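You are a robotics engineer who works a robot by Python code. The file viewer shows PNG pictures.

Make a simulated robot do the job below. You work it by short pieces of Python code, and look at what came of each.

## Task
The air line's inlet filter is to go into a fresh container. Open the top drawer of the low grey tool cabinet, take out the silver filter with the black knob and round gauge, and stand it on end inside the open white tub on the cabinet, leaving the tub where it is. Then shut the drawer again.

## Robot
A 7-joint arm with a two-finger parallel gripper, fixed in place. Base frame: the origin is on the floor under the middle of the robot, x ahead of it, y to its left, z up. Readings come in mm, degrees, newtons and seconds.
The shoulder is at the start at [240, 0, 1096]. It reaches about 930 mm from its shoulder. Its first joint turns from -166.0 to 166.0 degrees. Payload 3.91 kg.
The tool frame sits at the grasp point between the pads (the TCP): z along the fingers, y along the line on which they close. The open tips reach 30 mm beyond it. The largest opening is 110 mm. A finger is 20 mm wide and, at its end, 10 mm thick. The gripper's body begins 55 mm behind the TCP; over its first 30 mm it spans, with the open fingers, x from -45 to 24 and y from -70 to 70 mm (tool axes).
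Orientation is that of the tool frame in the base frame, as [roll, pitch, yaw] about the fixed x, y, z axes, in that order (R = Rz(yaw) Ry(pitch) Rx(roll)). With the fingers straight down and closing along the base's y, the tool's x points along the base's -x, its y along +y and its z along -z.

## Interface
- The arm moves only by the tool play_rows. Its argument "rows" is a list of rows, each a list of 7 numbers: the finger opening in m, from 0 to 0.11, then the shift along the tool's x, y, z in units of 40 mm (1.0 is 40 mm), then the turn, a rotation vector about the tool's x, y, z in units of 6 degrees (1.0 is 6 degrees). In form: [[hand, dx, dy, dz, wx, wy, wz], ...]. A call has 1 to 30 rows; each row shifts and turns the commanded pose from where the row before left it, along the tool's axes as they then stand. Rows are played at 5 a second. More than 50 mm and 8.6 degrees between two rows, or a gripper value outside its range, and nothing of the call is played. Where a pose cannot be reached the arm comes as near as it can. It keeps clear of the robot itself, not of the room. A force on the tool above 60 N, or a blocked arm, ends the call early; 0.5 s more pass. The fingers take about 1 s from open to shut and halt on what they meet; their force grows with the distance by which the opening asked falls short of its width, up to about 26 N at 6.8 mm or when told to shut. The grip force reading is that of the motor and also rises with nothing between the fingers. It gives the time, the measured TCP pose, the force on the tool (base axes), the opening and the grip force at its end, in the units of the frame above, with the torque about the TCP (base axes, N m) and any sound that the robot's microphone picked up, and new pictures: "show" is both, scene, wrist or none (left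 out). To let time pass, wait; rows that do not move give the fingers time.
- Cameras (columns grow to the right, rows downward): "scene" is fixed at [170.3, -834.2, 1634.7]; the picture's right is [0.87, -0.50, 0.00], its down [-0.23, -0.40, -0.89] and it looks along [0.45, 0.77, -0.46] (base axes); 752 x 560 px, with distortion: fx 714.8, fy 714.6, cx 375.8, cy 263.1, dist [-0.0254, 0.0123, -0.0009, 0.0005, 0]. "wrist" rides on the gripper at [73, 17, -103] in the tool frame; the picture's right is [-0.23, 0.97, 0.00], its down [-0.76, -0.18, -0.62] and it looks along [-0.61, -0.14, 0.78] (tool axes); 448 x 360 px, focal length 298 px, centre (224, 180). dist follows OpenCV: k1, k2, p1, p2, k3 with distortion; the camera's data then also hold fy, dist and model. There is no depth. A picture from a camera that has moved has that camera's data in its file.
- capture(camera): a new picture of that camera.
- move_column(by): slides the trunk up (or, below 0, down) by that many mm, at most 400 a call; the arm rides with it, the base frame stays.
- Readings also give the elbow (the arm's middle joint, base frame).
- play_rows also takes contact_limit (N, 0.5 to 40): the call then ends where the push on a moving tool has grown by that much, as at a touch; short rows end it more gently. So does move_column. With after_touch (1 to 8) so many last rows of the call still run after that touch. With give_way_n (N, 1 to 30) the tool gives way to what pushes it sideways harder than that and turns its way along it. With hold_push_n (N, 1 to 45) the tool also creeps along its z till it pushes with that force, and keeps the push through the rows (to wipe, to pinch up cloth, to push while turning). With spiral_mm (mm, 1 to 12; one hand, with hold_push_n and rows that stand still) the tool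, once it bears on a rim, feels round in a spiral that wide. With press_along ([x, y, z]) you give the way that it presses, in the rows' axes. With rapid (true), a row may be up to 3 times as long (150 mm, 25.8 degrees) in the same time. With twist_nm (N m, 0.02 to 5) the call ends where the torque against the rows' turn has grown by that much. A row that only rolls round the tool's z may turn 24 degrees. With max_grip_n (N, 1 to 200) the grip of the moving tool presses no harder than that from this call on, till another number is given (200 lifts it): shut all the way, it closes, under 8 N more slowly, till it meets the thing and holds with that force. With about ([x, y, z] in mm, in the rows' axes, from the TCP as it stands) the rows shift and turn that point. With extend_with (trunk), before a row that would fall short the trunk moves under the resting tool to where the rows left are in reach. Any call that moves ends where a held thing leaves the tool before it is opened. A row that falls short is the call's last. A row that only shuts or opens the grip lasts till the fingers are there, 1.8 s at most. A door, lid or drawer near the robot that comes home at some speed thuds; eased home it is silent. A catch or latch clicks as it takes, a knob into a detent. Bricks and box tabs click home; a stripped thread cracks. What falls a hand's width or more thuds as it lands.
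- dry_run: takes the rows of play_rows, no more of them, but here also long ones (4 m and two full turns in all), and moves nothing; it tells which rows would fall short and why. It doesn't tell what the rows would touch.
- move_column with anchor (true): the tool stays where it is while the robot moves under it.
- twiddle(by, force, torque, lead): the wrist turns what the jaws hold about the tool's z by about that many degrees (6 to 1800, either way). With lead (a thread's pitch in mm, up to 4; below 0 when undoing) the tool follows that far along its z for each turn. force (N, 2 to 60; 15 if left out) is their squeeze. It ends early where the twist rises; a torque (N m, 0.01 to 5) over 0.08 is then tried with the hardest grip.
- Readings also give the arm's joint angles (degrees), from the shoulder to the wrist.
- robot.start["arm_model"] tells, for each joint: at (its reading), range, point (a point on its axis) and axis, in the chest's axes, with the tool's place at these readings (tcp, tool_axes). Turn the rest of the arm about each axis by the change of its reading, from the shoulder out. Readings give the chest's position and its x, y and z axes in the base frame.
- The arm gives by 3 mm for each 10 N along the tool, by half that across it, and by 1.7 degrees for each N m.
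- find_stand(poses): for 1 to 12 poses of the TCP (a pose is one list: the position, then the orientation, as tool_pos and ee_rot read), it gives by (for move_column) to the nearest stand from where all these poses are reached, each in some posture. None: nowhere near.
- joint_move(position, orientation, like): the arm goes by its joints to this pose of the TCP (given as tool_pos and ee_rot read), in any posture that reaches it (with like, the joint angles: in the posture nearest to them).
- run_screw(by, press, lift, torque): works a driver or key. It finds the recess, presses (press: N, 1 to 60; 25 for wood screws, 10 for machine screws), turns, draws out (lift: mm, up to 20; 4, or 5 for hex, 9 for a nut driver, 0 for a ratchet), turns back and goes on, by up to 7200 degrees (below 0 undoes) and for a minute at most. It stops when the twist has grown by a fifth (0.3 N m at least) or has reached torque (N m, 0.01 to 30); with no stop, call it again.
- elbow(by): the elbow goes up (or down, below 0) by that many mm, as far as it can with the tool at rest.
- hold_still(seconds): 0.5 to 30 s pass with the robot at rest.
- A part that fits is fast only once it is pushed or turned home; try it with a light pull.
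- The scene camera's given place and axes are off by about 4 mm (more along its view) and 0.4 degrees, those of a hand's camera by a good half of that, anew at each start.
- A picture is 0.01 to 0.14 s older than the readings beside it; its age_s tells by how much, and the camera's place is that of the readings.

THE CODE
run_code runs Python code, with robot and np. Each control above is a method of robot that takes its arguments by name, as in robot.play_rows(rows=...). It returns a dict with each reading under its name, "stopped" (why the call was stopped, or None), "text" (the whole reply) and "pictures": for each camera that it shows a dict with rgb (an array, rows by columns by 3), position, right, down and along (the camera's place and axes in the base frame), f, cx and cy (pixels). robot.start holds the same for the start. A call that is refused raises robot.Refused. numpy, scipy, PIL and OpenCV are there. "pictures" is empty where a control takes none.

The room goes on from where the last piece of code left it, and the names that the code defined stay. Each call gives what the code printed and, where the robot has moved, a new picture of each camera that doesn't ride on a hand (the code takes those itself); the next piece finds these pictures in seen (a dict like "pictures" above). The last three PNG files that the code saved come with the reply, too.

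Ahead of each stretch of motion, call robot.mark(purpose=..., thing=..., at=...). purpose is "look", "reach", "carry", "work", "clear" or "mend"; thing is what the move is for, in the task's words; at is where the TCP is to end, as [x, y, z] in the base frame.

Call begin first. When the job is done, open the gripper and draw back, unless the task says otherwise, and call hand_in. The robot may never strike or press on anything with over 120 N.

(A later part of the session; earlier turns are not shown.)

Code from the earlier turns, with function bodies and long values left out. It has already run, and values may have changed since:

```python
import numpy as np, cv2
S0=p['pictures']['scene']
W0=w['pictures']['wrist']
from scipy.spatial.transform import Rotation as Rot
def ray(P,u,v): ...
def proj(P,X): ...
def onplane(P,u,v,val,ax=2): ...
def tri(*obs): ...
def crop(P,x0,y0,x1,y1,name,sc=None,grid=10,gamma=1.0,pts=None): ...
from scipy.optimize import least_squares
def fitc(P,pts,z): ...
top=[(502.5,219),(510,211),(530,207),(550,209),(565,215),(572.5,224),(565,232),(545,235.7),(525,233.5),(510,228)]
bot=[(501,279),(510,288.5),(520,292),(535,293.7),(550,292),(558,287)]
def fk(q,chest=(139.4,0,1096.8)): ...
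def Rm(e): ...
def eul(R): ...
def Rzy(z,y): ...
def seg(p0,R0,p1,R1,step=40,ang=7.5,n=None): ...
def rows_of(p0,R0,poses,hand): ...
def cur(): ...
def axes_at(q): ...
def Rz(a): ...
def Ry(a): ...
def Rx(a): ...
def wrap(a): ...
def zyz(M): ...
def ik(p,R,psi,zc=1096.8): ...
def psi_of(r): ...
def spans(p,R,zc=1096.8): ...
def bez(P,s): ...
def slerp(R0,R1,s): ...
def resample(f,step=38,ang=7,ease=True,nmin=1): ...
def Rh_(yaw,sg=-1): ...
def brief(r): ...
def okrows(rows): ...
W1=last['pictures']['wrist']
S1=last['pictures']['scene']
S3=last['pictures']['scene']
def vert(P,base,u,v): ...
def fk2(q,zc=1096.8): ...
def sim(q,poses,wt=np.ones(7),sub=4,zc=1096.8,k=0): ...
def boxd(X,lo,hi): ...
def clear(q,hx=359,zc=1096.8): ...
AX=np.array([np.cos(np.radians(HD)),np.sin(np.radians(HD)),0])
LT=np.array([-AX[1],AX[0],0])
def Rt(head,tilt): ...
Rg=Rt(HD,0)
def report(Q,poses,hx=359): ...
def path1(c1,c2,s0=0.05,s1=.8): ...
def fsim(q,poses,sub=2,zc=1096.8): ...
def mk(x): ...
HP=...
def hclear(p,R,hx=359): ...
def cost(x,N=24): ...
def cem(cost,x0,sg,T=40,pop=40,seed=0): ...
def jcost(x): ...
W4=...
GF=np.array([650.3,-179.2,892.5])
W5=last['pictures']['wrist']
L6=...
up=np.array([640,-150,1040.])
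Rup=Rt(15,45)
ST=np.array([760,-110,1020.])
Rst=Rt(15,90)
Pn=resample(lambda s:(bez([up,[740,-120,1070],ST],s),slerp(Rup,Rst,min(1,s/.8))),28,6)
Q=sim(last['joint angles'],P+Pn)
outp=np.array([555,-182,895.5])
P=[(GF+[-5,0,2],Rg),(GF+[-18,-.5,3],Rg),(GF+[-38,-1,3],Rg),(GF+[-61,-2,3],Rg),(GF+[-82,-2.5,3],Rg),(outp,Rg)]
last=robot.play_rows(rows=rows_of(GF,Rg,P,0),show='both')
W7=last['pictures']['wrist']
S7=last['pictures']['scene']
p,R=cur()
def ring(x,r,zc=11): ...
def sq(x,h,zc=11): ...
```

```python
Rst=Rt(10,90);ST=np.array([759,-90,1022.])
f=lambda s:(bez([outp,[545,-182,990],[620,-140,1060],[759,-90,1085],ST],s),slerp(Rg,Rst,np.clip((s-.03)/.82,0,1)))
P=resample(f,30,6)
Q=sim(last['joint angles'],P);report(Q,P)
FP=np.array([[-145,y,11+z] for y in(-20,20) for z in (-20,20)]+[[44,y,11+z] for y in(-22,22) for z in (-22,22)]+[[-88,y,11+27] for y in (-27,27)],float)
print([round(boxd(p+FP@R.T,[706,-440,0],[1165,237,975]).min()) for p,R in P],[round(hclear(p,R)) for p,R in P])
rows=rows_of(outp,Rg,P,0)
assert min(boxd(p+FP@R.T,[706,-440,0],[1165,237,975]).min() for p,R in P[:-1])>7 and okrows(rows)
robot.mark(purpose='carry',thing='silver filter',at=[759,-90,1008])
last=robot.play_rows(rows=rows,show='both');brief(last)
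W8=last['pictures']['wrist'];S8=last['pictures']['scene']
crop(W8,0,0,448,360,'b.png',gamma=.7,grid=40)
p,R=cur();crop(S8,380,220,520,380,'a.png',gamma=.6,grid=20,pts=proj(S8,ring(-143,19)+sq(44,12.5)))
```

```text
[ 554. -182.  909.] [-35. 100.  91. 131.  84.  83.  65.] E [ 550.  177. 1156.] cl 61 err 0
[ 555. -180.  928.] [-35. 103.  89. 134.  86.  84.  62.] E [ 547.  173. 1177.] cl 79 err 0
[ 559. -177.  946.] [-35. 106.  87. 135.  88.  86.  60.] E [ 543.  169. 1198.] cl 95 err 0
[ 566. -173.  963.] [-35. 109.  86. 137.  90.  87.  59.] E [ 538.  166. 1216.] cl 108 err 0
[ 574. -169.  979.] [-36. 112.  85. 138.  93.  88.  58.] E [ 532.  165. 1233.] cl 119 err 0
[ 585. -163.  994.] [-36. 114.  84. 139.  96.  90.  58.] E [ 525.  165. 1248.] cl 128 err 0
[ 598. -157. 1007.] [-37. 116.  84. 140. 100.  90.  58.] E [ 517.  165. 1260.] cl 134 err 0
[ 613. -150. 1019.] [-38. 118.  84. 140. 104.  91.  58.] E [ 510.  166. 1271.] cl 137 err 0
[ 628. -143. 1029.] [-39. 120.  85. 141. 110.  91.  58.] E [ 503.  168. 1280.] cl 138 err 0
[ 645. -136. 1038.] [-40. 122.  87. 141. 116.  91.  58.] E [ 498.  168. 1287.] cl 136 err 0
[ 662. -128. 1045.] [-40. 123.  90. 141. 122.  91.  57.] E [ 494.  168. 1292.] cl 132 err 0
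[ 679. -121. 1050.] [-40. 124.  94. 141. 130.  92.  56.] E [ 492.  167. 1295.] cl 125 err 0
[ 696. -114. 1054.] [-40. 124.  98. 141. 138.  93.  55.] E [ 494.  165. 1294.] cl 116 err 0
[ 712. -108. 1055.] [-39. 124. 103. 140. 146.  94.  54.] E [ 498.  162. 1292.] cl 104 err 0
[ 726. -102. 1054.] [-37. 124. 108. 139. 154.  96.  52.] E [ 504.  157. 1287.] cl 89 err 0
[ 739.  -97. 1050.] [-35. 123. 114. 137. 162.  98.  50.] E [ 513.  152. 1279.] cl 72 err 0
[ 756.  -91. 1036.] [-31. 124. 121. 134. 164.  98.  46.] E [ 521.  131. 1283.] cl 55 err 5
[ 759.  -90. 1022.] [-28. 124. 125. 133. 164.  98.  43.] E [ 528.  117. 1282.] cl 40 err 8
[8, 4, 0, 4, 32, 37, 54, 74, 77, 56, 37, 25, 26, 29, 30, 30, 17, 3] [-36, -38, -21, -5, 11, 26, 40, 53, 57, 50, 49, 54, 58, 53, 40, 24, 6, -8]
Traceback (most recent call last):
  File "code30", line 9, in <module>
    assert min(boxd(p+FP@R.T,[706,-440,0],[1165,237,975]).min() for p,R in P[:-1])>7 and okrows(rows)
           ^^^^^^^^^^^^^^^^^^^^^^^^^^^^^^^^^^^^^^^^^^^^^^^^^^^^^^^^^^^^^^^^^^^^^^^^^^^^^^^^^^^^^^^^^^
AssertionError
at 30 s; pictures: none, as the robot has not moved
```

```python
def cabd(X): return min(boxd(X,[706,-440,0],[715,237,974]).min(),boxd(X,[706,-440,0],[1165,237,965]).min())
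for hd,yy in ((10,-140),(0,-110),(-10,-110),(0,-150),(15,-150),(20,-120)):
    Rst=Rt(hd,90);ST=np.array([759,yy,1022.])
    f=lambda s:(bez([outp,[505,-182,985],[610,-165,1070],[759,yy,1085],ST],s),slerp(Rg,Rst,np.clip((s-.03)/.82,0,1)))
    P=resample(f,30,6);Q=sim(last['joint angles'],P)
    print(hd,yy,len(P),Q[-1].round(),Q[:,3].max().round(),[round(cabd(p+FP@R.T)) for p,R in P],min(round(cabd(p+HP@R.T)) for p,R in P),okrows(rows_of(outp,Rg,P+[(ST-[0,0,20],Rst)],0)))
```

```text
10 -140 18 [-23. 119. 121. 130. 163. 102.  48.] 141.0 [13, 16, 15, 12, 36, 52, 62, 79, 93, 70, 48, 32, 30, 33, 39, 34, 27, 13] 24 True
would fall short: row 16, 17, 19 (row 16: joint 2, 5 at its end (1 is at the shoulder); short by 8.0 mm and 3.0 degrees; another posture of the arm reaches the last pose; with extend_with the robot looks for a place from which the rows are in reach)
0 -110 18 [-27. 124. 117. 134. 164.  94.  49.] 144.0 [13, 15, 14, 12, 36, 52, 63, 79, 94, 72, 51, 35, 29, 34, 39, 35, 27, 13] 24 False
would fall short: row 16, 17, 18, 19, 20 (row 16: joint 2, 5 at its end (1 is at the shoulder); short by 11.0 mm and 4.0 degrees; another posture of the arm reaches the last pose; with extend_with the robot looks for a place from which the rows are in reach)
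-10 -110 19 [-44. 124.  98. 139. 164.  79.  60.] 146.0 [13, 15, 14, 11, 29, 51, 59, 71, 85, 86, 66, 45, 30, 29, 37, 38, 34, 27, 13] 24 False
would fall short: row 17, 19 (row 17: joint 2, 5 at its end (1 is at the shoulder); short by 26.0 mm and 3.0 degrees; another posture of the arm reaches the last pose; with extend_with the robot looks for a place from which the rows are in reach)
0 -150 18 [-20. 124. 123. 131. 164.  95.  45.] 143.0 [13, 15, 14, 12, 36, 52, 63, 79, 95, 72, 51, 35, 29, 34, 39, 35, 27, 13] 24 False
15 -150 18 [-18. 119. 122. 126. 157. 106.  47.] 139.0 [13, 16, 15, 13, 36, 51, 62, 78, 92, 69, 47, 32, 30, 33, 39, 34, 27, 13] 26 True
20 -120 18 [-20. 119. 122. 127. 154. 108.  46.] 139.0 [13, 16, 16, 13, 36, 51, 62, 78, 91, 68, 46, 31, 30, 33, 39, 34, 27, 13] 29 True
at 30 s; pictures: scene
```

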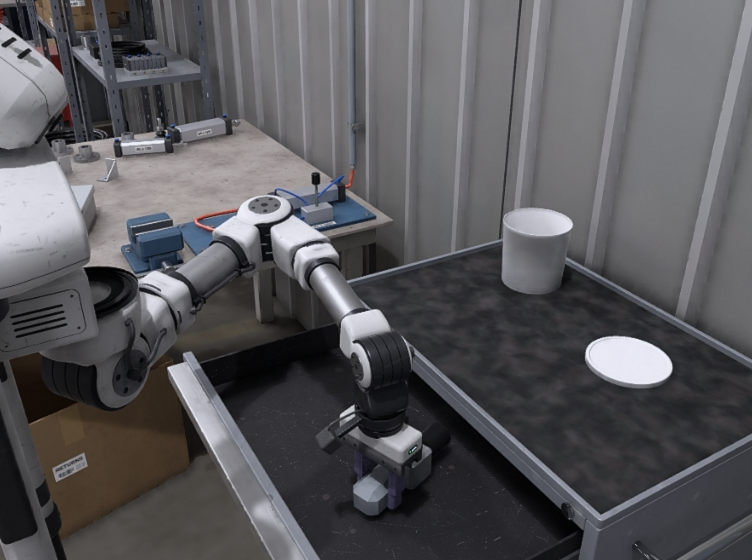

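```python
hd=19.5;Rst=Rt(hd,90);ST=np.array([757,-120,1022.])
f=lambda s:(bez([outp,[490,-182,975],[615,-165,1075],[757,-120,1085],ST],s),slerp(Rg,Rst,np.clip((s-.03)/.82,0,1)))
P=resample(f,30,6)
K=ST+Rst[:,2]*11+[0,0,103];Rk=Rt(hd,60)
later=[(ST-[0,0,16],Rst)]+seg(ST,Rst,K,Rk)+seg(K,Rk,[940,20,1280],Rk)+seg([940,20,1280],Rk,[1045,75,1280],Rk)+seg([1045,75,1280],Rk,[1045,75,1120],Rk)
Q=sim(last['joint angles'],P+later);report(Q[len(P)::2],later[::2])
print([round(cabd(p+FP@R.T)) for p,R in P])
rows=rows_of(outp,Rg,P,0)
assert okrows(rows_of(outp,Rg,P+[(ST-[0,0,18],Rst),(K,Rk),(np.array([940,20,1280.]),Rk),(np.array([1045,75,1280.]),Rk),(np.array([1045,75,1120.]),Rk)],0))
robot.mark(purpose='carry',thing='silver filter',at=[757,-120,1008])
last=robot.play_rows(rows=rows,show='both');brief(last)
W8=last['pictures']['wrist'];S8=last['pictures']['scene']
crop(W8,0,0,448,360,'b.png',gamma=.7,grid=40)
p,R=cur();crop(S8,380,220,520,380,'a.png',gamma=.6,grid=20,pts=proj(S8,ring(-143,19)+sq(44,12.5)))
```

```text
[ 757. -120. 1006.] [-20. 117. 124. 127. 156. 109.  45.] E [ 559.   83. 1245.] cl 23 err 0
[ 761. -119. 1063.] [-30. 124. 107. 128. 141.  97.  55.] E [ 521.  122. 1289.] cl 87 err 0
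[ 765. -117. 1104.] [-37. 124.  93. 124. 126.  90.  68.] E [ 499.  154. 1297.] cl 145 err 0
[ 792.  -97. 1147.] [-42. 124.  86. 116. 118.  85.  80.] E [ 484.  173. 1300.] cl 146 err 0
[ 841.  -58. 1191.] [-45. 124.  84. 106. 116.  80.  91.] E [ 475.  185. 1300.] cl 146 err 0
[ 891.  -19. 1236.] [-45. 123.  84.  93. 114.  75. 103.] E [ 477.  184. 1299.] cl 146 err 0
[ 940.   20. 1280.] [-41. 123.  85.  78. 112.  72. 115.] E [ 491.  170. 1294.] cl 146 err 0
[1010.   57. 1280.] [-31. 118.  88.  57. 112.  66. 128.] E [ 528.  135. 1268.] cl 146 err 0
[1045.   75. 1240.] [-28. 114.  91.  49. 114.  61. 131.] E [ 548.  124. 1241.] cl 143 err 0
[1045.   75. 1160.] [-32. 109.  94.  60. 120.  58. 120.] E [ 547.  153. 1213.] cl 140 err 0
[15, 20, 20, 18, 34, 54, 62, 77, 94, 70, 48, 32, 30, 33, 40, 34, 27, 13]
{'stopped': None, 'time': 34.0, 'tool_pos': [759.8, -119.7, 1018.7], 'ee_rot': [176.0, 89.5, -164.4], 'contact_force': [-0.5, -0.7, -3.3], 'wrist_torque': [-0.01, 0.02, 0.0], 'width': 45.8, 'grip_force': 26.1, 'joint angles': [-22.4, 116.7, 119.8, 127.0, 156.9, 108.7, 48.6], 'elbow': [555.2, 98.4, 1242.8], 'chest position': [140.5, 0.1, 1097.0]}
["joints allow a turn about the tool's z of: [130.0, -230.0]"]
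at 34 s; pictures: scene, b.png, a.png
```

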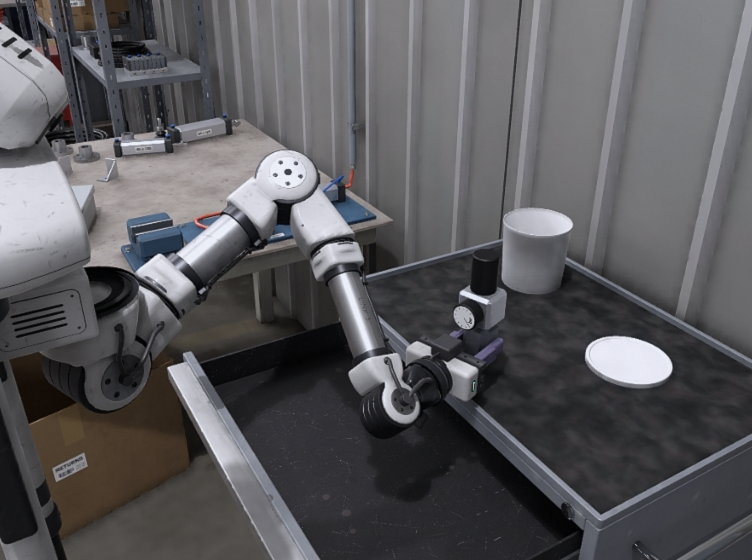

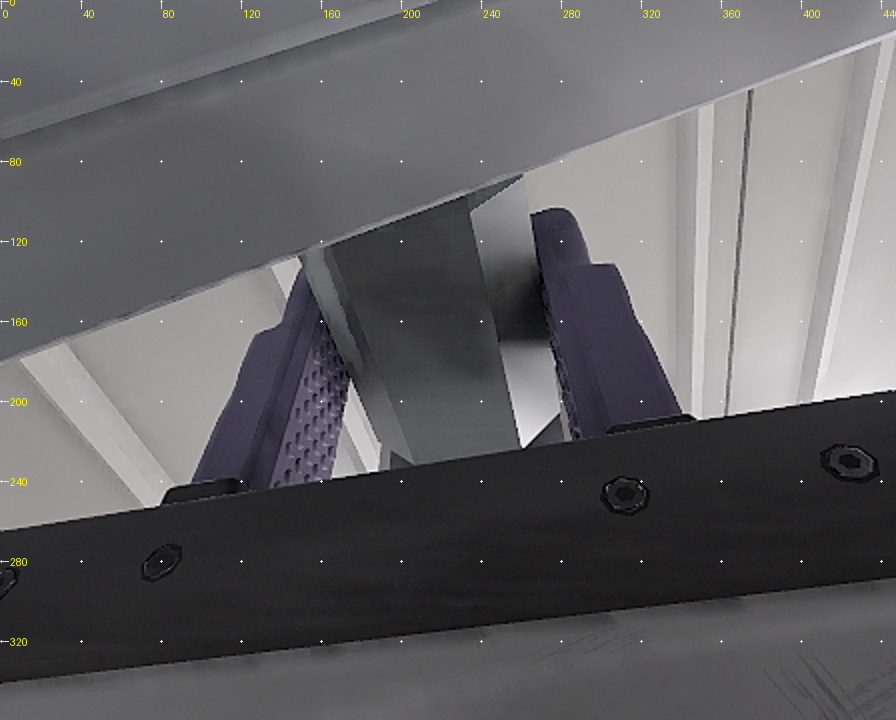

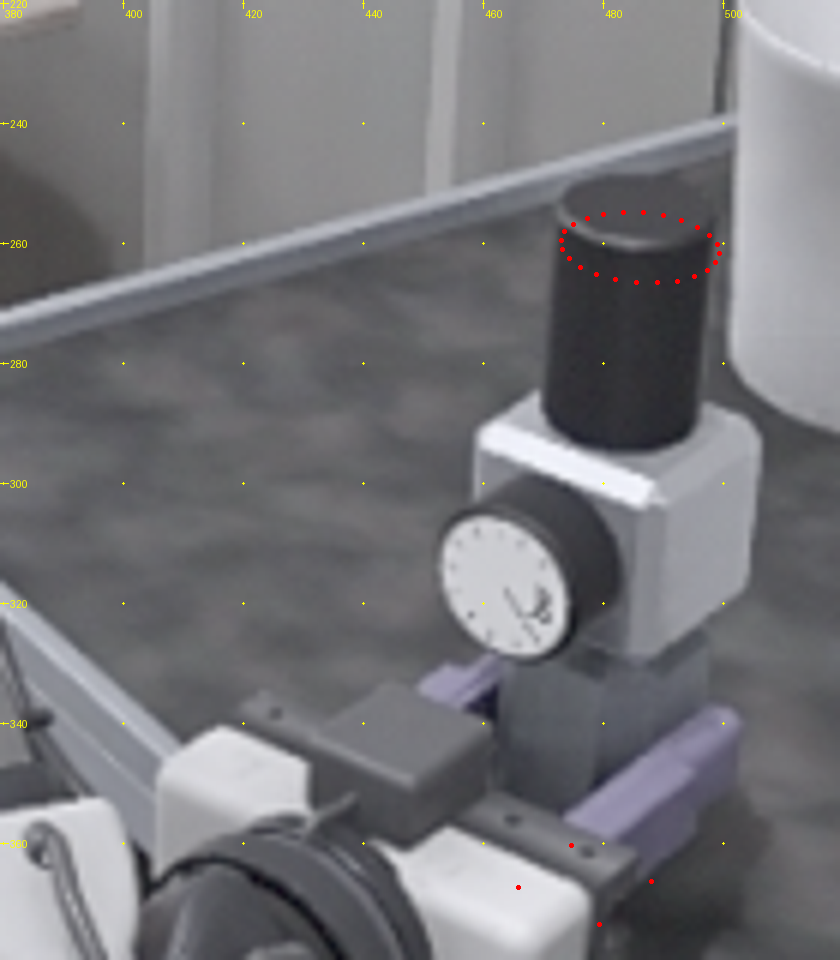

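```python
p,R=cur();print(R.round(3))
rows=rows_of(p,R,[(p-[0,0,d],R) for d in (3,5,6.5,8,9.5,11,12.5,14,15.5,17,18.5)],0)
last=robot.play_rows(rows=rows,contact_limit=2.5,show='both');brief(last)
W9=last['pictures']['wrist'];S9=last['pictures']['scene'];print(cur()[1].round(3))
crop(W9,0,0,448,360,'b.png',gamma=.7,grid=40)
p,R=cur();crop(S9,400,230,540,410,'a.png',gamma=.6,grid=20,pts=proj(S9,ring(-152,19)+ring(-92,19)))
```

```text
[[-0.008 -0.335  0.942]
 [-0.002  0.942  0.335]
 [-1.     0.001 -0.009]]
{'stopped': None, 'time': 36.5, 'tool_pos': [759.7, -118.6, 999.9], 'ee_rot': [179.0, 89.4, -161.3], 'contact_force': [0.0, -0.3, -3.8], 'wrist_torque': [-0.02, -0.01, -0.01], 'width': 45.8, 'grip_force': 25.9, 'joint angles': [-21.5, 114.1, 121.7, 126.3, 159.0, 109.9, 47.9], 'elbow': [562.9, 93.9, 1228.9], 'chest position': [140.5, 0.2, 1096.9]}
["joints allow a turn about the tool's z of: [130.0, -220.0]"]
[[-0.01  -0.337  0.941]
 [-0.003  0.941  0.337]
 [-1.     0.    -0.01 ]]
at 37 s; pictures: scene, b.png, a.png
```

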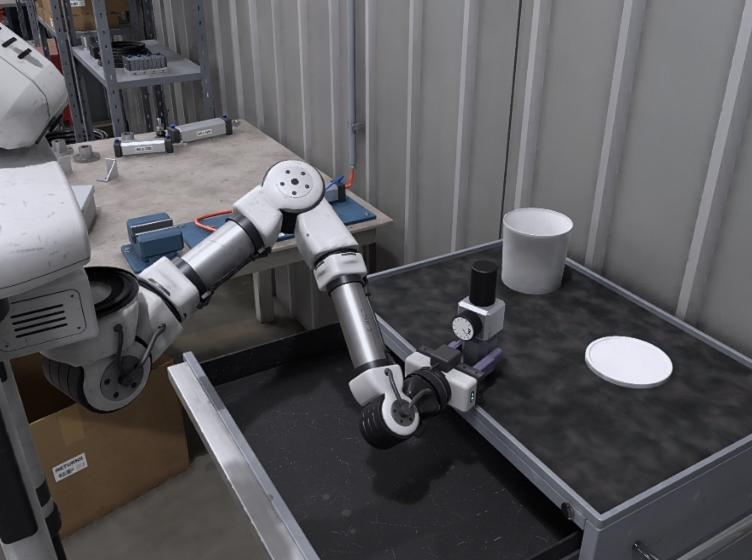

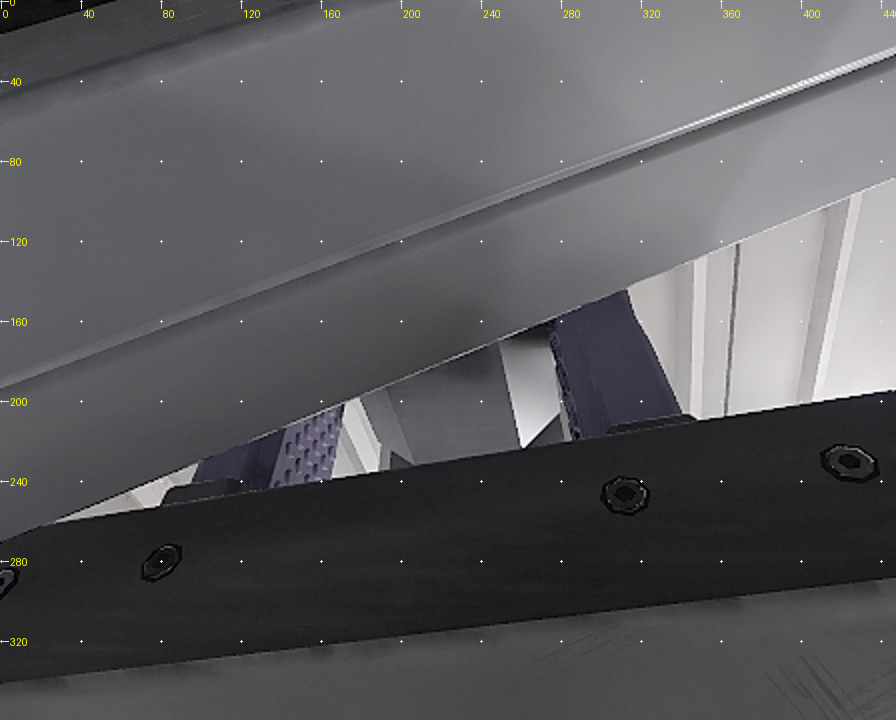

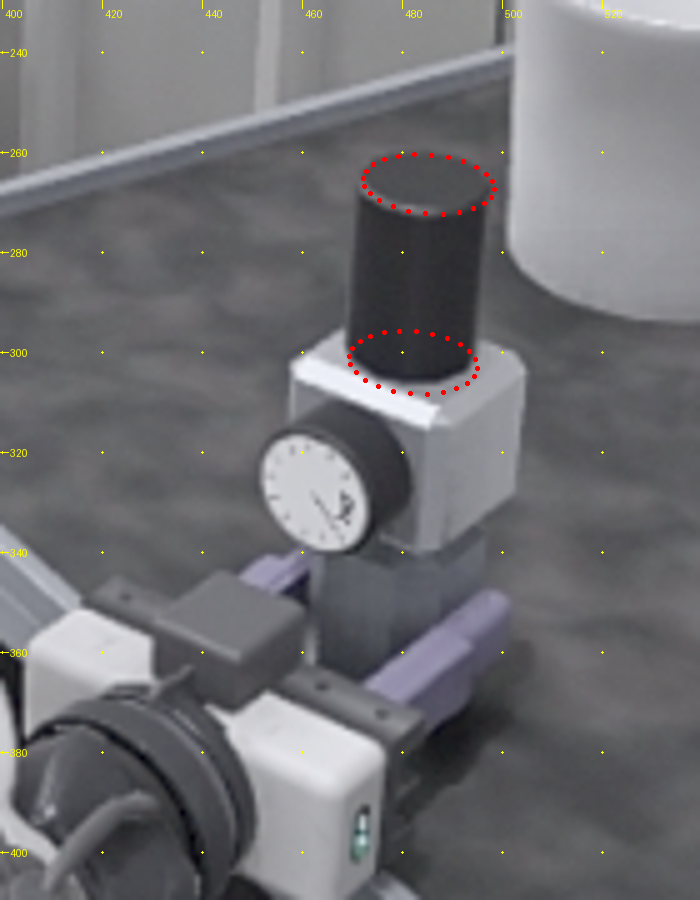

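```python
def edge(obs):
    def res(x): return [onplane(P_,u,v,x[0],0)[2]-x[1] for P_,u,v in obs]
    r=least_squares(res,[707,972]);return r.x.round(1),r.fun.round(1)
print(edge([(W8,10,176),(W8,435,20),(W9,30,260),(W9,440,91.5)]))
print(edge([(W8,10,176),(W8,435,20),(W9,30,260),(W9,440,91.5),(W4,135,236),(W4,165,239)]))
print([onplane(P_,u,v,707,0).round(1) for P_,u,v in [(W8,10,176),(W8,435,20),(W9,30,260),(W9,440,91.5)]])
crop(S0,670,310,750,380,'a.png',gamma=.6,grid=10)
print(S0['rgb'][335:362,720].mean(1).round())
for v in (342,346,353,354): print(v,onplane(S0,720,v,1157,0).round(1))
p,R=cur();print([(p+R@np.array(v)).round() for v in ([24,-66,-62],[24,66,-62],[10,-40,-55],[40,0,-105])])
```

```text
(array([704.2, 965.7]), array([-0.1,  0.1,  0.1, -0.1]))
(array([710.2, 969.3]), array([-1.2, -1.1,  1. ,  0.8, -0.1,  0.6]))
[array([ 707. , -162.6,  966.8]), array([707. , -78.6, 966.9]), array([ 707. , -172. ,  967.9]), array([707. , -73.8, 967.6])]
[ 70.  70.  65.  64.  66.  62.  63. 115. 136. 143. 126.  91.  88.  89.
  93.  92.  66.  38.  34.  36.  37.  38.  38.  39.  37.  39.  40.]
342 [1157.  -266.7  977.9]
346 [1157.  -268.5  971. ]
353 [1157.  -271.6  958.9]
354 [1157.  -272.1  957.2]
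[array([ 723., -202.,  977.]), array([679., -77., 977.]), array([ 721., -175.,  990.]), array([ 660., -154.,  961.])]
at 37 s; pictures: a.png
```

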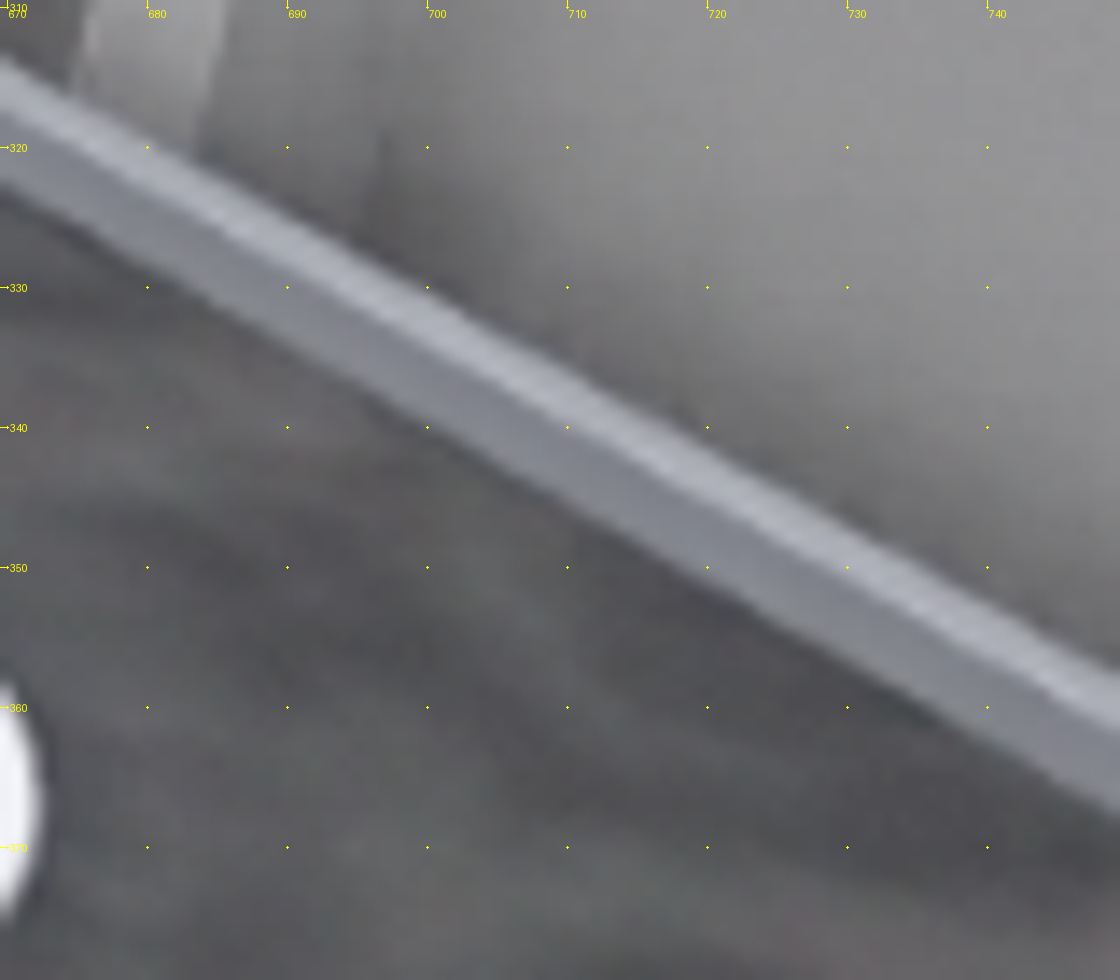

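```python
rows=rows_of(p,R,[(p-[0,0,d],R) for d in (1,2,3,4,5,6)],0)
last=robot.play_rows(rows=rows,contact_limit=2.5,show='wrist');brief(last);L10=last
crop(last['pictures']['wrist'],0,0,448,360,'b.png',gamma=.7,grid=40)
```

```text
{'stopped': "stopped in row 3: the force on the tool changed by as much as was asked; the commanded pose now lies on the row's line, as far along as the tool got", 'time': 37.7, 'tool_pos': [760.0, -118.1, 1000.7], 'ee_rot': [179.4, 89.4, -161.0], 'contact_force': [-0.8, -0.3, -2.8], 'wrist_torque': [-0.04, 0.0, 0.0], 'width': 45.8, 'grip_force': 25.6, 'joint angles': [-21.6, 114.2, 121.6, 126.4, 158.9, 109.8, 47.8], 'elbow': [564.2, 91.7, 1226.0], 'chest position': [140.4, 0.2, 1096.9]}
["joints allow a turn about the tool's z of: [130.0, -220.0]", "stopped in row 3: the force on the tool changed by as much as was asked; the commanded pose now lies on the row's line, as far along as the tool got"]
at 38 s; pictures: scene, b.png
```

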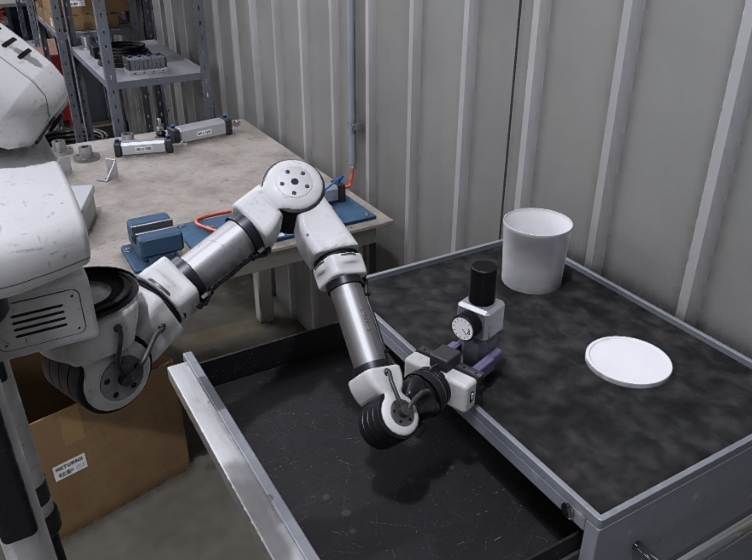

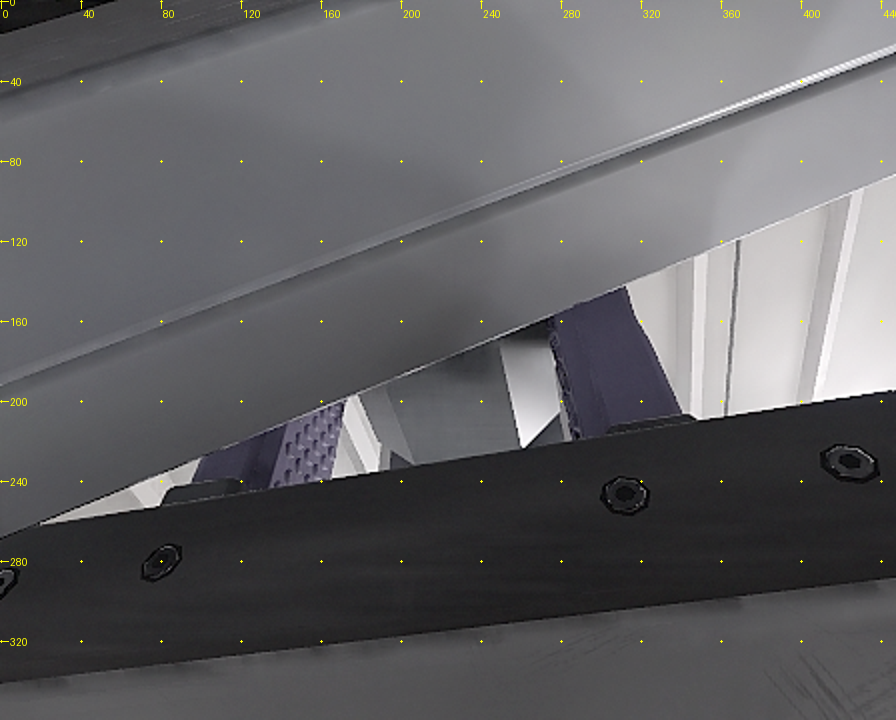

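```python
p,R=cur()
last=robot.play_rows(rows=rows_of(p,R,[(p-[0,0,1.2],R)]*3,0));brief(last)
mf=last.get('mean force',last['contact_force'])
if mf[2]>-2.6 or last['tool_pos'][2]<999.9:
    robot.mark(purpose='clear',thing='silver filter',at=list(last['tool_pos']))
    last=robot.play_rows(rows=[[.051,0,0,0,0,0,0],[.08,0,0,0,0,0,0]],show='both');brief(last)
    S11=last['pictures']['scene'];crop(last['pictures']['wrist'],0,0,448,360,'b.png',gamma=.7,grid=40)
    p,R=cur();crop(S11,400,230,540,410,'a.png',gamma=.6,grid=20,pts=proj(S11,ring(-152,19)+ring(-92,19)))
```

```text
{'stopped': None, 'time': 38.4, 'tool_pos': [758.5, -118.4, 999.4], 'ee_rot': [-178.8, 89.6, -159.2], 'contact_force': [0.3, -0.6, -1.2], 'wrist_torque': [0.02, -0.08, -0.03], 'width': 45.8, 'grip_force': 26.1, 'joint angles': [-21.4, 114.1, 121.8, 126.5, 159.1, 110.1, 47.7], 'elbow': [561.5, 94.1, 1225.3], 'chest position': [140.3, 0.1, 1097.0]}
['mean force: [-0.12, 0.04, -1.56]', "joints allow a turn about the tool's z of: [130.0, -220.0]"]
{'stopped': None, 'time': 40.0, 'tool_pos': [757.9, -119.6, 999.2], 'ee_rot': [177.4, 89.7, -163.0], 'contact_force': [-0.9, -0.5, -0.1], 'wrist_torque': [0.03, 0.03, 0.01], 'width': 79.8, 'grip_force': 0.0, 'joint angles': [-21.4, 114.0, 122.0, 126.4, 159.2, 110.1, 47.6], 'elbow': [565.2, 95.0, 1225.8], 'chest position': [140.2, 0.2, 1097.0]}
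['mean force: [-0.19, -0.05, -0.01]', "joints allow a turn about the tool's z of: [130.0, -220.0]"]
at 40 s; pictures: scene, b.png, a.png
```

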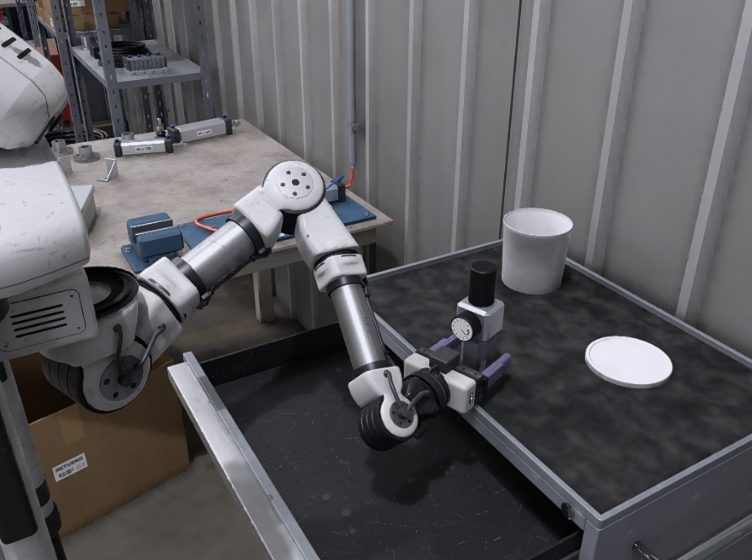

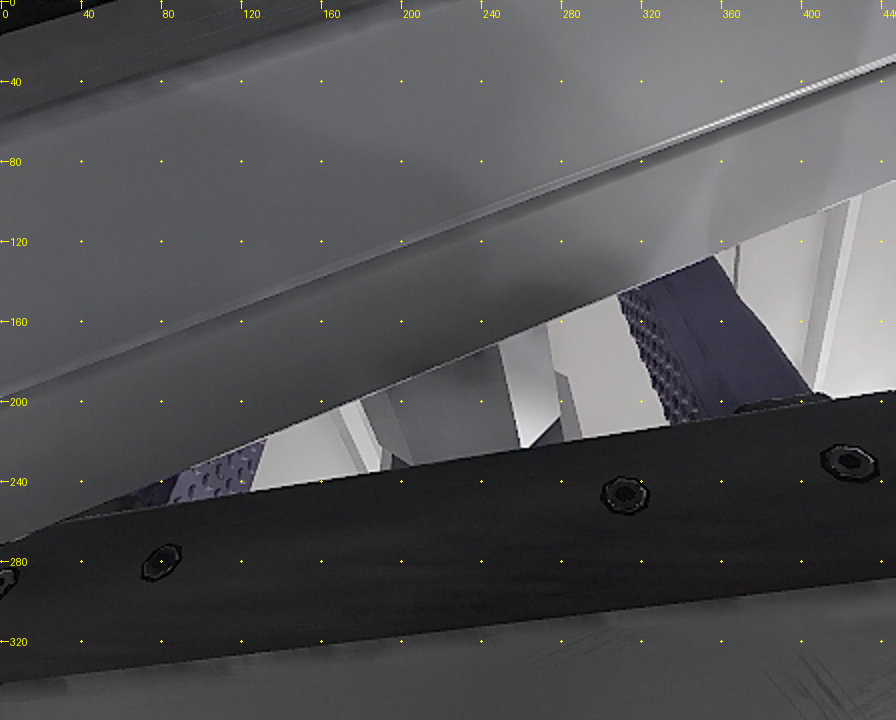

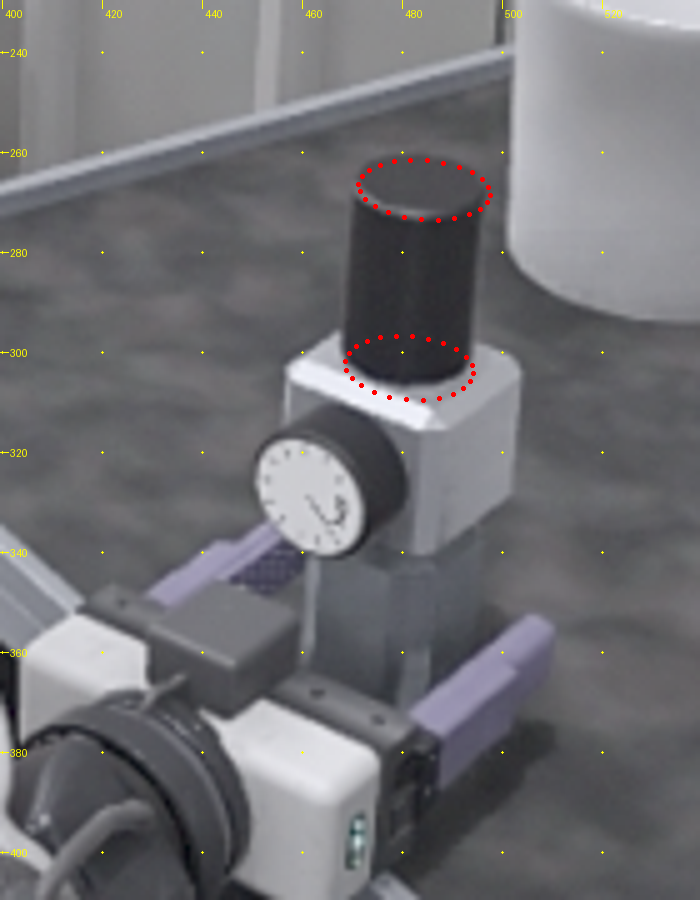

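```python
K=np.array([768.7,-115,1126.]);Rk=Rt(19.6,60);p,R=cur()
f=lambda s:(bez([p,p-AX*8+[0,0,40],p-AX*8+[0,0,110],K],s),slerp(R,Rk,s**1.6))
P=resample(f,22,5.5)
base=np.array([768.7,-115,956.])
def fclear(p,R):
    X=np.array([p+R@np.array([x,0,-55]) for x in np.linspace(-45,24,15)])-base;Y=np.stack([X@AX,X[:,2]],1)
    return min(boxd(Y,[-49,88],[27,132]).min(),boxd(Y,[-19,130],[19,196]).min())
print([round(fclear(*x)) for x in [(p,R)]+P])
rows=rows_of(p,R,P,.08)
assert okrows(rows) and min(fclear(*x) for x in P)>10
robot.mark(purpose='reach',thing='silver filter (knob)',at=K.tolist())
last=robot.play_rows(rows=rows,show='both');brief(last)
W12=last['pictures']['wrist'];S12=last['pictures']['scene']
def circ(c,r,z,n=24): return [[c[0]+r*np.cos(t),c[1]+r*np.sin(t),z] for t in np.linspace(0,2*np.pi,n,endpoint=False)]
crop(W12,0,0,448,360,'b.png',gamma=.7,grid=40,pts=proj(W12,circ(K,18.5,1096)+circ(K,18.5,1151)))
print(fitc(S0,bot,959),[(z,fitc(S0,top,z)) for z in (1080,1085,1090)])
```

```text
[17, 19, 19, 19, 20, 23, 30, 28, 26]
{'stopped': None, 'time': 42.0, 'tool_pos': [770.0, -114.1, 1123.3], 'ee_rot': [179.8, 59.8, -160.6], 'contact_force': [0.2, -0.3, 0.0], 'wrist_torque': [0.02, 0.0, 0.02], 'width': 79.8, 'grip_force': 0.0, 'joint angles': [-38.3, 112.4, 81.5, 119.6, 125.1, 98.1, 80.7], 'elbow': [521.4, 175.0, 1238.7], 'chest position': [140.5, 0.2, 1096.7]}
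["joints allow a turn about the tool's z of: [90.0, -270.0]"]
(array([1052.9,   83.6,   57.2]), np.float64(0.9)) [(1080, (array([1063.2,   92.4,   66.4]), np.float64(1.7))), (1085, (array([1055.2,   84. ,   65.8]), np.float64(1.7))), (1090, (array([1047.1,   75.7,   65.2]), np.float64(1.7)))]
at 42 s; pictures: scene, b.png
```

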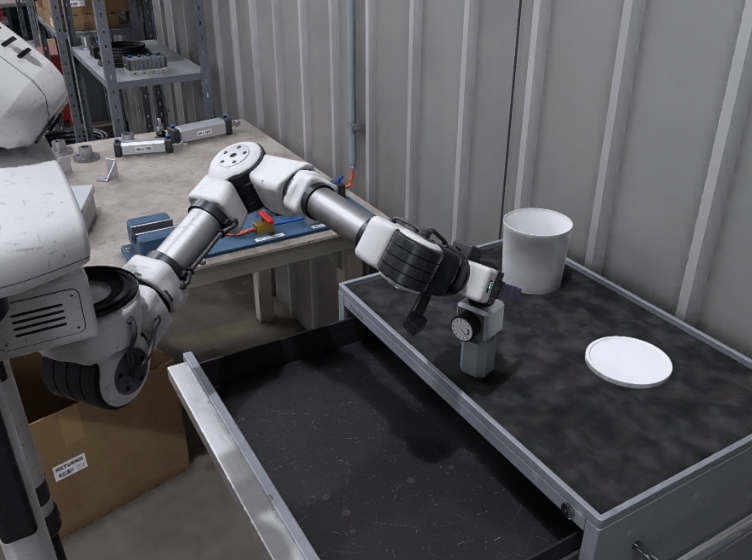

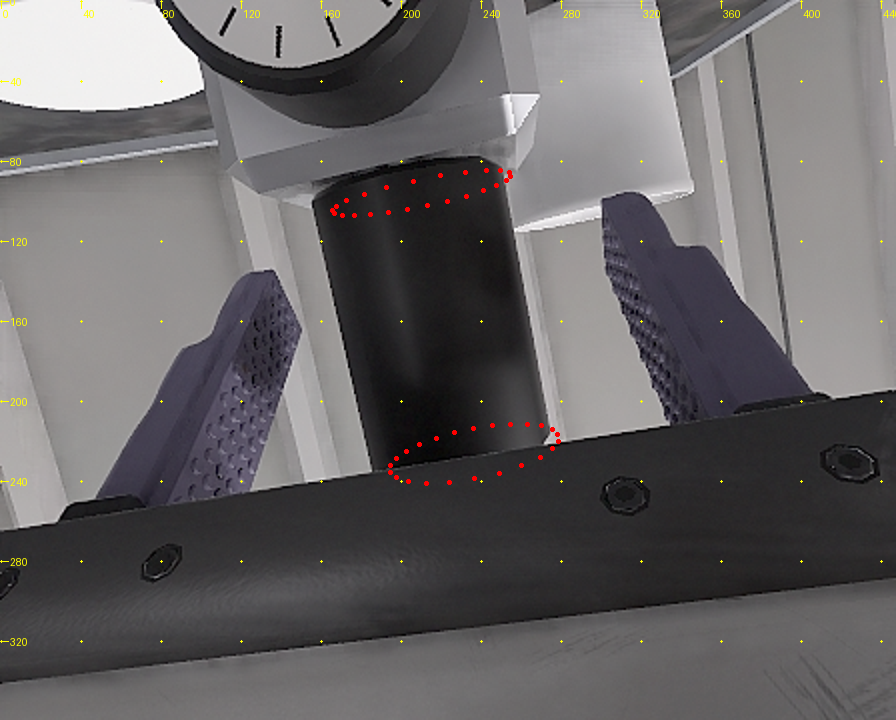

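```python
last=robot.play_rows(rows=[[.055,-1/40,-2.6/40,-1/40,0,0,0],[.046,0,0,0,0,0,0],[0,0,0,0,0,0,0]],show='both');brief(last);L13=last
W13=last['pictures']['wrist']
def raydist(P_,u,v,c):
    o,d=ray(P_,u,v);t=(c-o[:2])@d[:2]/(d[:2]@d[:2]);X=o+t*d;return np.linalg.norm(X[:2]-c).round(1),X[2].round(1)
for zb in (953,956,959,962):
    c=fitc(S0,bot,zb)[0];print(zb,c,raydist(W12,346.5,94,c[:2]),raydist(W12,327,0,c[:2]))
print('filter foot',proj(S12,[base+AX*a_+LT*b_ for a_ in(-12.5,12.5) for b_ in (-12.5,12.5)]).round(1))
crop(W13,0,0,448,360,'b.png',gamma=.7,grid=40,pts=proj(W13,circ([1053,83],65.5,1084)))
crop(S12,440,330,520,400,'a.png',gamma=.6,pts=proj(S12,[base+AX*a_+LT*b_ for a_ in(-12.5,12.5) for b_ in (-12.5,12.5)]))
```

```text
{'stopped': None, 'time': 43.5, 'tool_pos': [770.4, -118.2, 1125.6], 'ee_rot': [179.7, 59.8, -160.7], 'contact_force': [0.4, 0.2, 0.9], 'wrist_torque': [0.0, -0.02, 0.03], 'width': 39.6, 'grip_force': 25.7, 'joint angles': [-37.8, 112.6, 81.6, 119.2, 125.0, 98.2, 80.6], 'elbow': [522.5, 173.1, 1238.9], 'chest position': [140.5, 0.0, 1096.7]}
['mean force: [-0.38, -0.01, -0.12]', "joints allow a turn about the tool's z of: [90.0, -270.0]"]
953 [1060.8   91.7   57.7] (np.float64(53.5), np.float64(1085.9)) (np.float64(46.0), np.float64(956.0))
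956 [1056.9   87.6   57.5] (np.float64(54.5), np.float64(1086.2)) (np.float64(47.1), np.float64(957.8))
959 [1052.9   83.6   57.2] (np.float64(55.4), np.float64(1086.6)) (np.float64(48.1), np.float64(959.7))
962 [1049.    79.5   57. ] (np.float64(56.5), np.float64(1086.9)) (np.float64(49.3), np.float64(961.5))
filter foot [[477.5 383.1]
 [464.2 376.9]
 [486.3 375.8]
 [473.  369.8]]
at 44 s; pictures: scene, b.png, a.png
```

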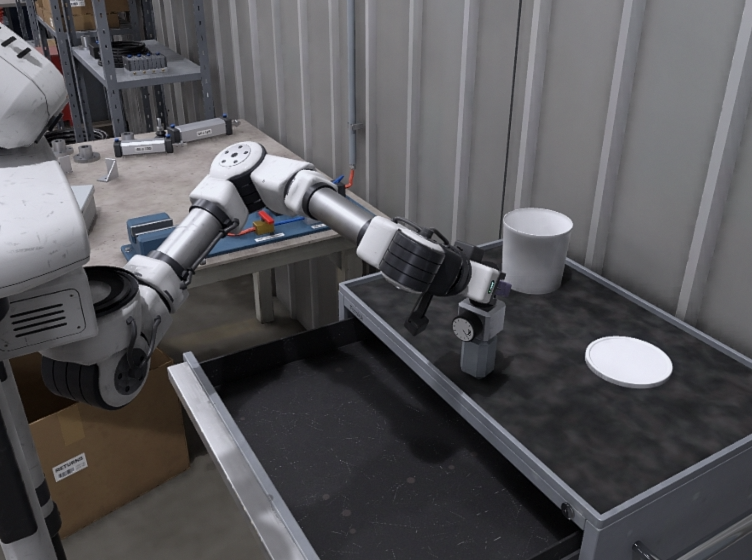

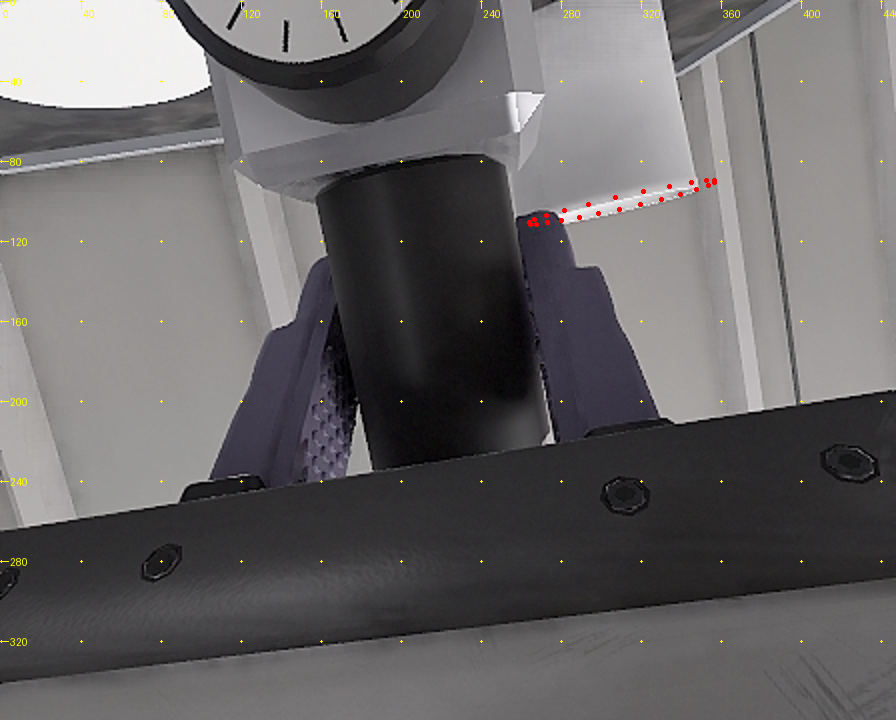

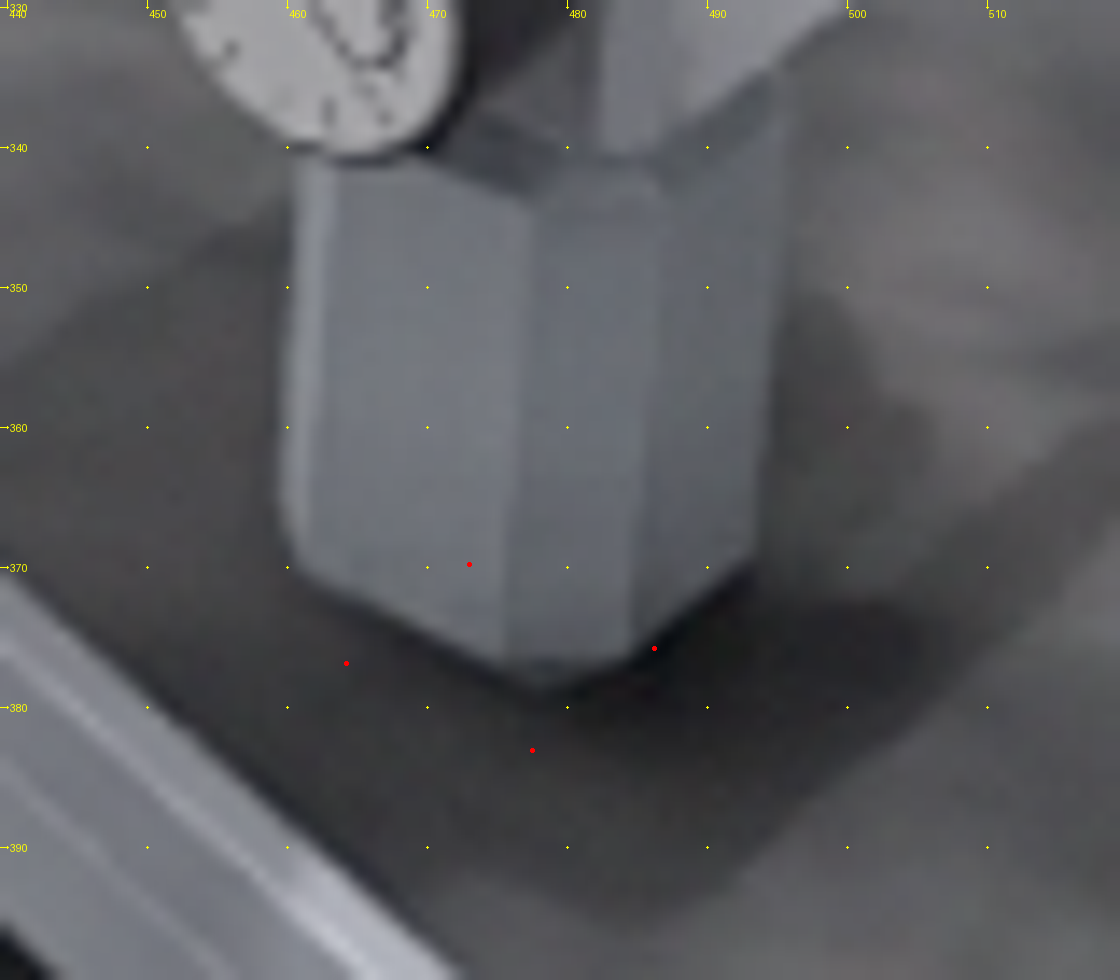

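```python
def adj(P_,c):
    Q=dict(P_);M=np.stack([P_['right'],P_['down'],P_['along']],1);M2=M@Rot.from_rotvec(np.radians(c[3:6])).as_matrix()
    Q['position']=np.array(P_['position'])+M@c[:3];Q['right'],Q['down'],Q['along']=M2.T;return Q
obs=[[(S0,600.6,514.3),(W0,167.8,186)],[(S0,565,510.3),(W0,189.5,167)],[(S0,547.6,530),(W0,184.6,149.7)],[(S0,546,542.5),(W0,185.6,142.6)],[(S0,582.3,530.5),(W0,177,168.5)],
[(S0,337.5,434.5),(W0,443.5,32.5)],[(S0,338.5,469),(W0,421.5,24)],[(S0,341,537),(W0,386.5,9.5)],
[(S1,334.5,318),(W1,229,177.5)],[(S1,334.7,328),(W1,263,172)],[(S1,335.5,359),(W1,376,151)],[(S1,344.3,306),(W1,234,206)],
[(S3,423.5,476.8),(W4,199.3,73),(W5,160.5,82)],[(S3,409.5,469),(W4,232.3,65),(W5,229.5,66.5)],[(S3,433.5,476.5),(W4,189.7,88),(W5,144.5,115)],[(S3,428,467.5),(W4,201.5,90.5),(W5,165,121)],[(S3,461.5,445.5),(W4,211,169)],[(S3,436.5,432.5),(W4,263,159.5)],
[(S11,484.3,315.7),(W12,122,79)],[(S11,457.5,304.5),(W12,251,47)],[(S11,487.7,315.5),(W12,114,85)]]
def res(x):
    cs,cw=x[:6],x[6:12];tx,ty,rt,rb,zt_,zb=x[12:18];r=[*(cs/[4,4,7,.4,.4,.4]),*(cw/[2.3,2.3,4,.25,.25,.25])]
    A_=lambda P_:adj(P_,cs if 'dist' in P_ else cw)
    for ob in obs:
        o2=[(A_(P_),u,v) for P_,u,v in ob];A=np.zeros((3,3));b=np.zeros(3)
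        for P_,u,v in o2:
            o,d=ray(P_,u,v);M=np.eye(3)-np.outer(d,d);A+=M;b+=M@o
        X=np.linalg.solve(A,b)
        for P_,u,v in o2:
            o,d=ray(P_,u,v);r+=list((np.eye(3)-np.outer(d,d))@(X-o)/.8)
    S_=A_(S0)
    r+=[np.linalg.norm(onplane(S_,u,v,zt_)[:2]-[tx,ty])-rt for u,v in top]+[np.linalg.norm(onplane(S_,u,v,zb)[:2]-[tx,ty])-rb for u,v in bot]+[(zb-956)/1.5]
    for P_,u,v in ((W12,346.5,94),(W13,348,92)):
        o,d=ray(A_(P_),u,v);c=np.array([tx,ty]);X=o+d*((c-o[:2])@d[:2]/(d[:2]@d[:2]));r+=[(np.linalg.norm(X[:2]-c)-rt)/2,(X[2]-zt_)/2]
    return np.array(r)
sol=least_squares(res,np.r_[np.zeros(12),1050,80,65,57,1085,956]);print(sol.x.round(2),sol.fun[-5:].round(1),np.sqrt(np.diag(np.linalg.inv(sol.jac.T@sol.jac)))[12:].round(1))
CS,CW=sol.x[:6],sol.x[6:12]
p,R=cur();Wc=adj(W13,CW)
print([raydist(Wc,u,v,p[:2]) for u,v in ((158.5,101),(186,232),(253.5,86),(273,215))])
```

```text
[-1.34000e+00 -3.49000e+00 -1.77000e+00 -3.20000e-01  1.60000e-01
  1.80000e-01  1.91000e+00 -2.32000e+00  9.20000e-01  1.40000e-01
  3.30000e-01 -6.00000e-02  1.05271e+03  7.69200e+01  6.51100e+01
  5.73000e+01  1.08305e+03  9.56360e+02] [ 0.2 -0.   0.6 -1.1 -0.9] [4.9 2.7 0.6 1.  1.4 1.3]
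[(np.float64(18.6), np.float64(1092.0)), (np.float64(19.4), np.float64(1146.8)), (np.float64(20.1), np.float64(1093.7)), (np.float64(18.4), np.float64(1147.2))]
at 44 s; pictures: none, as the robot has not moved
```

```python
TC=np.array([1052,76.]);p,R=cur();Rtb=Rz(-7)@R
T1=np.array([1058,77.5,1268.])
f=lambda s:(bez([p,p+[0,0,120],[880,-30,1300],[1050,72,1300],T1],s),slerp(R,Rtb,s))
P=resample(f,32,6)
print([(round(np.linalg.norm(x[:2]-TC)),round(x[2]-170-1083)) for x,_ in P])
rows=rows_of(p,R,P,0)
assert okrows(rows_of(p,R,P+[(T1-[0,0,145],Rtb)],0))
print(min(clear(q) for q in sim(last['joint angles'],P)))
robot.mark(purpose='carry',thing='silver filter',at=[1058,77.5,1128])
last=robot.play_rows(rows=rows,show='both');brief(last)
S14=last['pictures']['scene'];W14=last['pictures']['wrist'];p,R=cur()
crop(W14,0,0,448,360,'b.png',gamma=.7,grid=40)
crop(S14,460,90,620,300,'a.png',gamma=.8,grid=20,pts=proj(adj(S14,CS),circ(TC,65,1083)+circ(p,24,p[2]-160,12)+circ(p,24,1083,12)))
```

```text
[(341, -112), (334, -82), (319, -56), (298, -33), (273, -15), (246, -1), (217, 11), (188, 19), (158, 26), (127, 31), (97, 33), (66, 34), (35, 32), (6, 25), (6, 15)]
139.1586853550771
{'stopped': None, 'time': 47.6, 'tool_pos': [1056.2, 78.9, 1270.4], 'ee_rot': [179.5, 60.0, -167.8], 'contact_force': [0.1, 0.2, -3.7], 'wrist_torque': [0.0, -0.01, 0.02], 'width': 39.6, 'grip_force': 25.4, 'joint angles': [-24.2, 108.1, 71.5, 40.0, 122.0, 63.0, 148.9], 'elbow': [563.2, 107.9, 1219.4], 'chest position': [138.9, 0.2, 1095.9]}
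["joints allow a turn about the tool's z of: [20.0, -330.0]"]
at 48 s; pictures: scene, b.png, a.png
```

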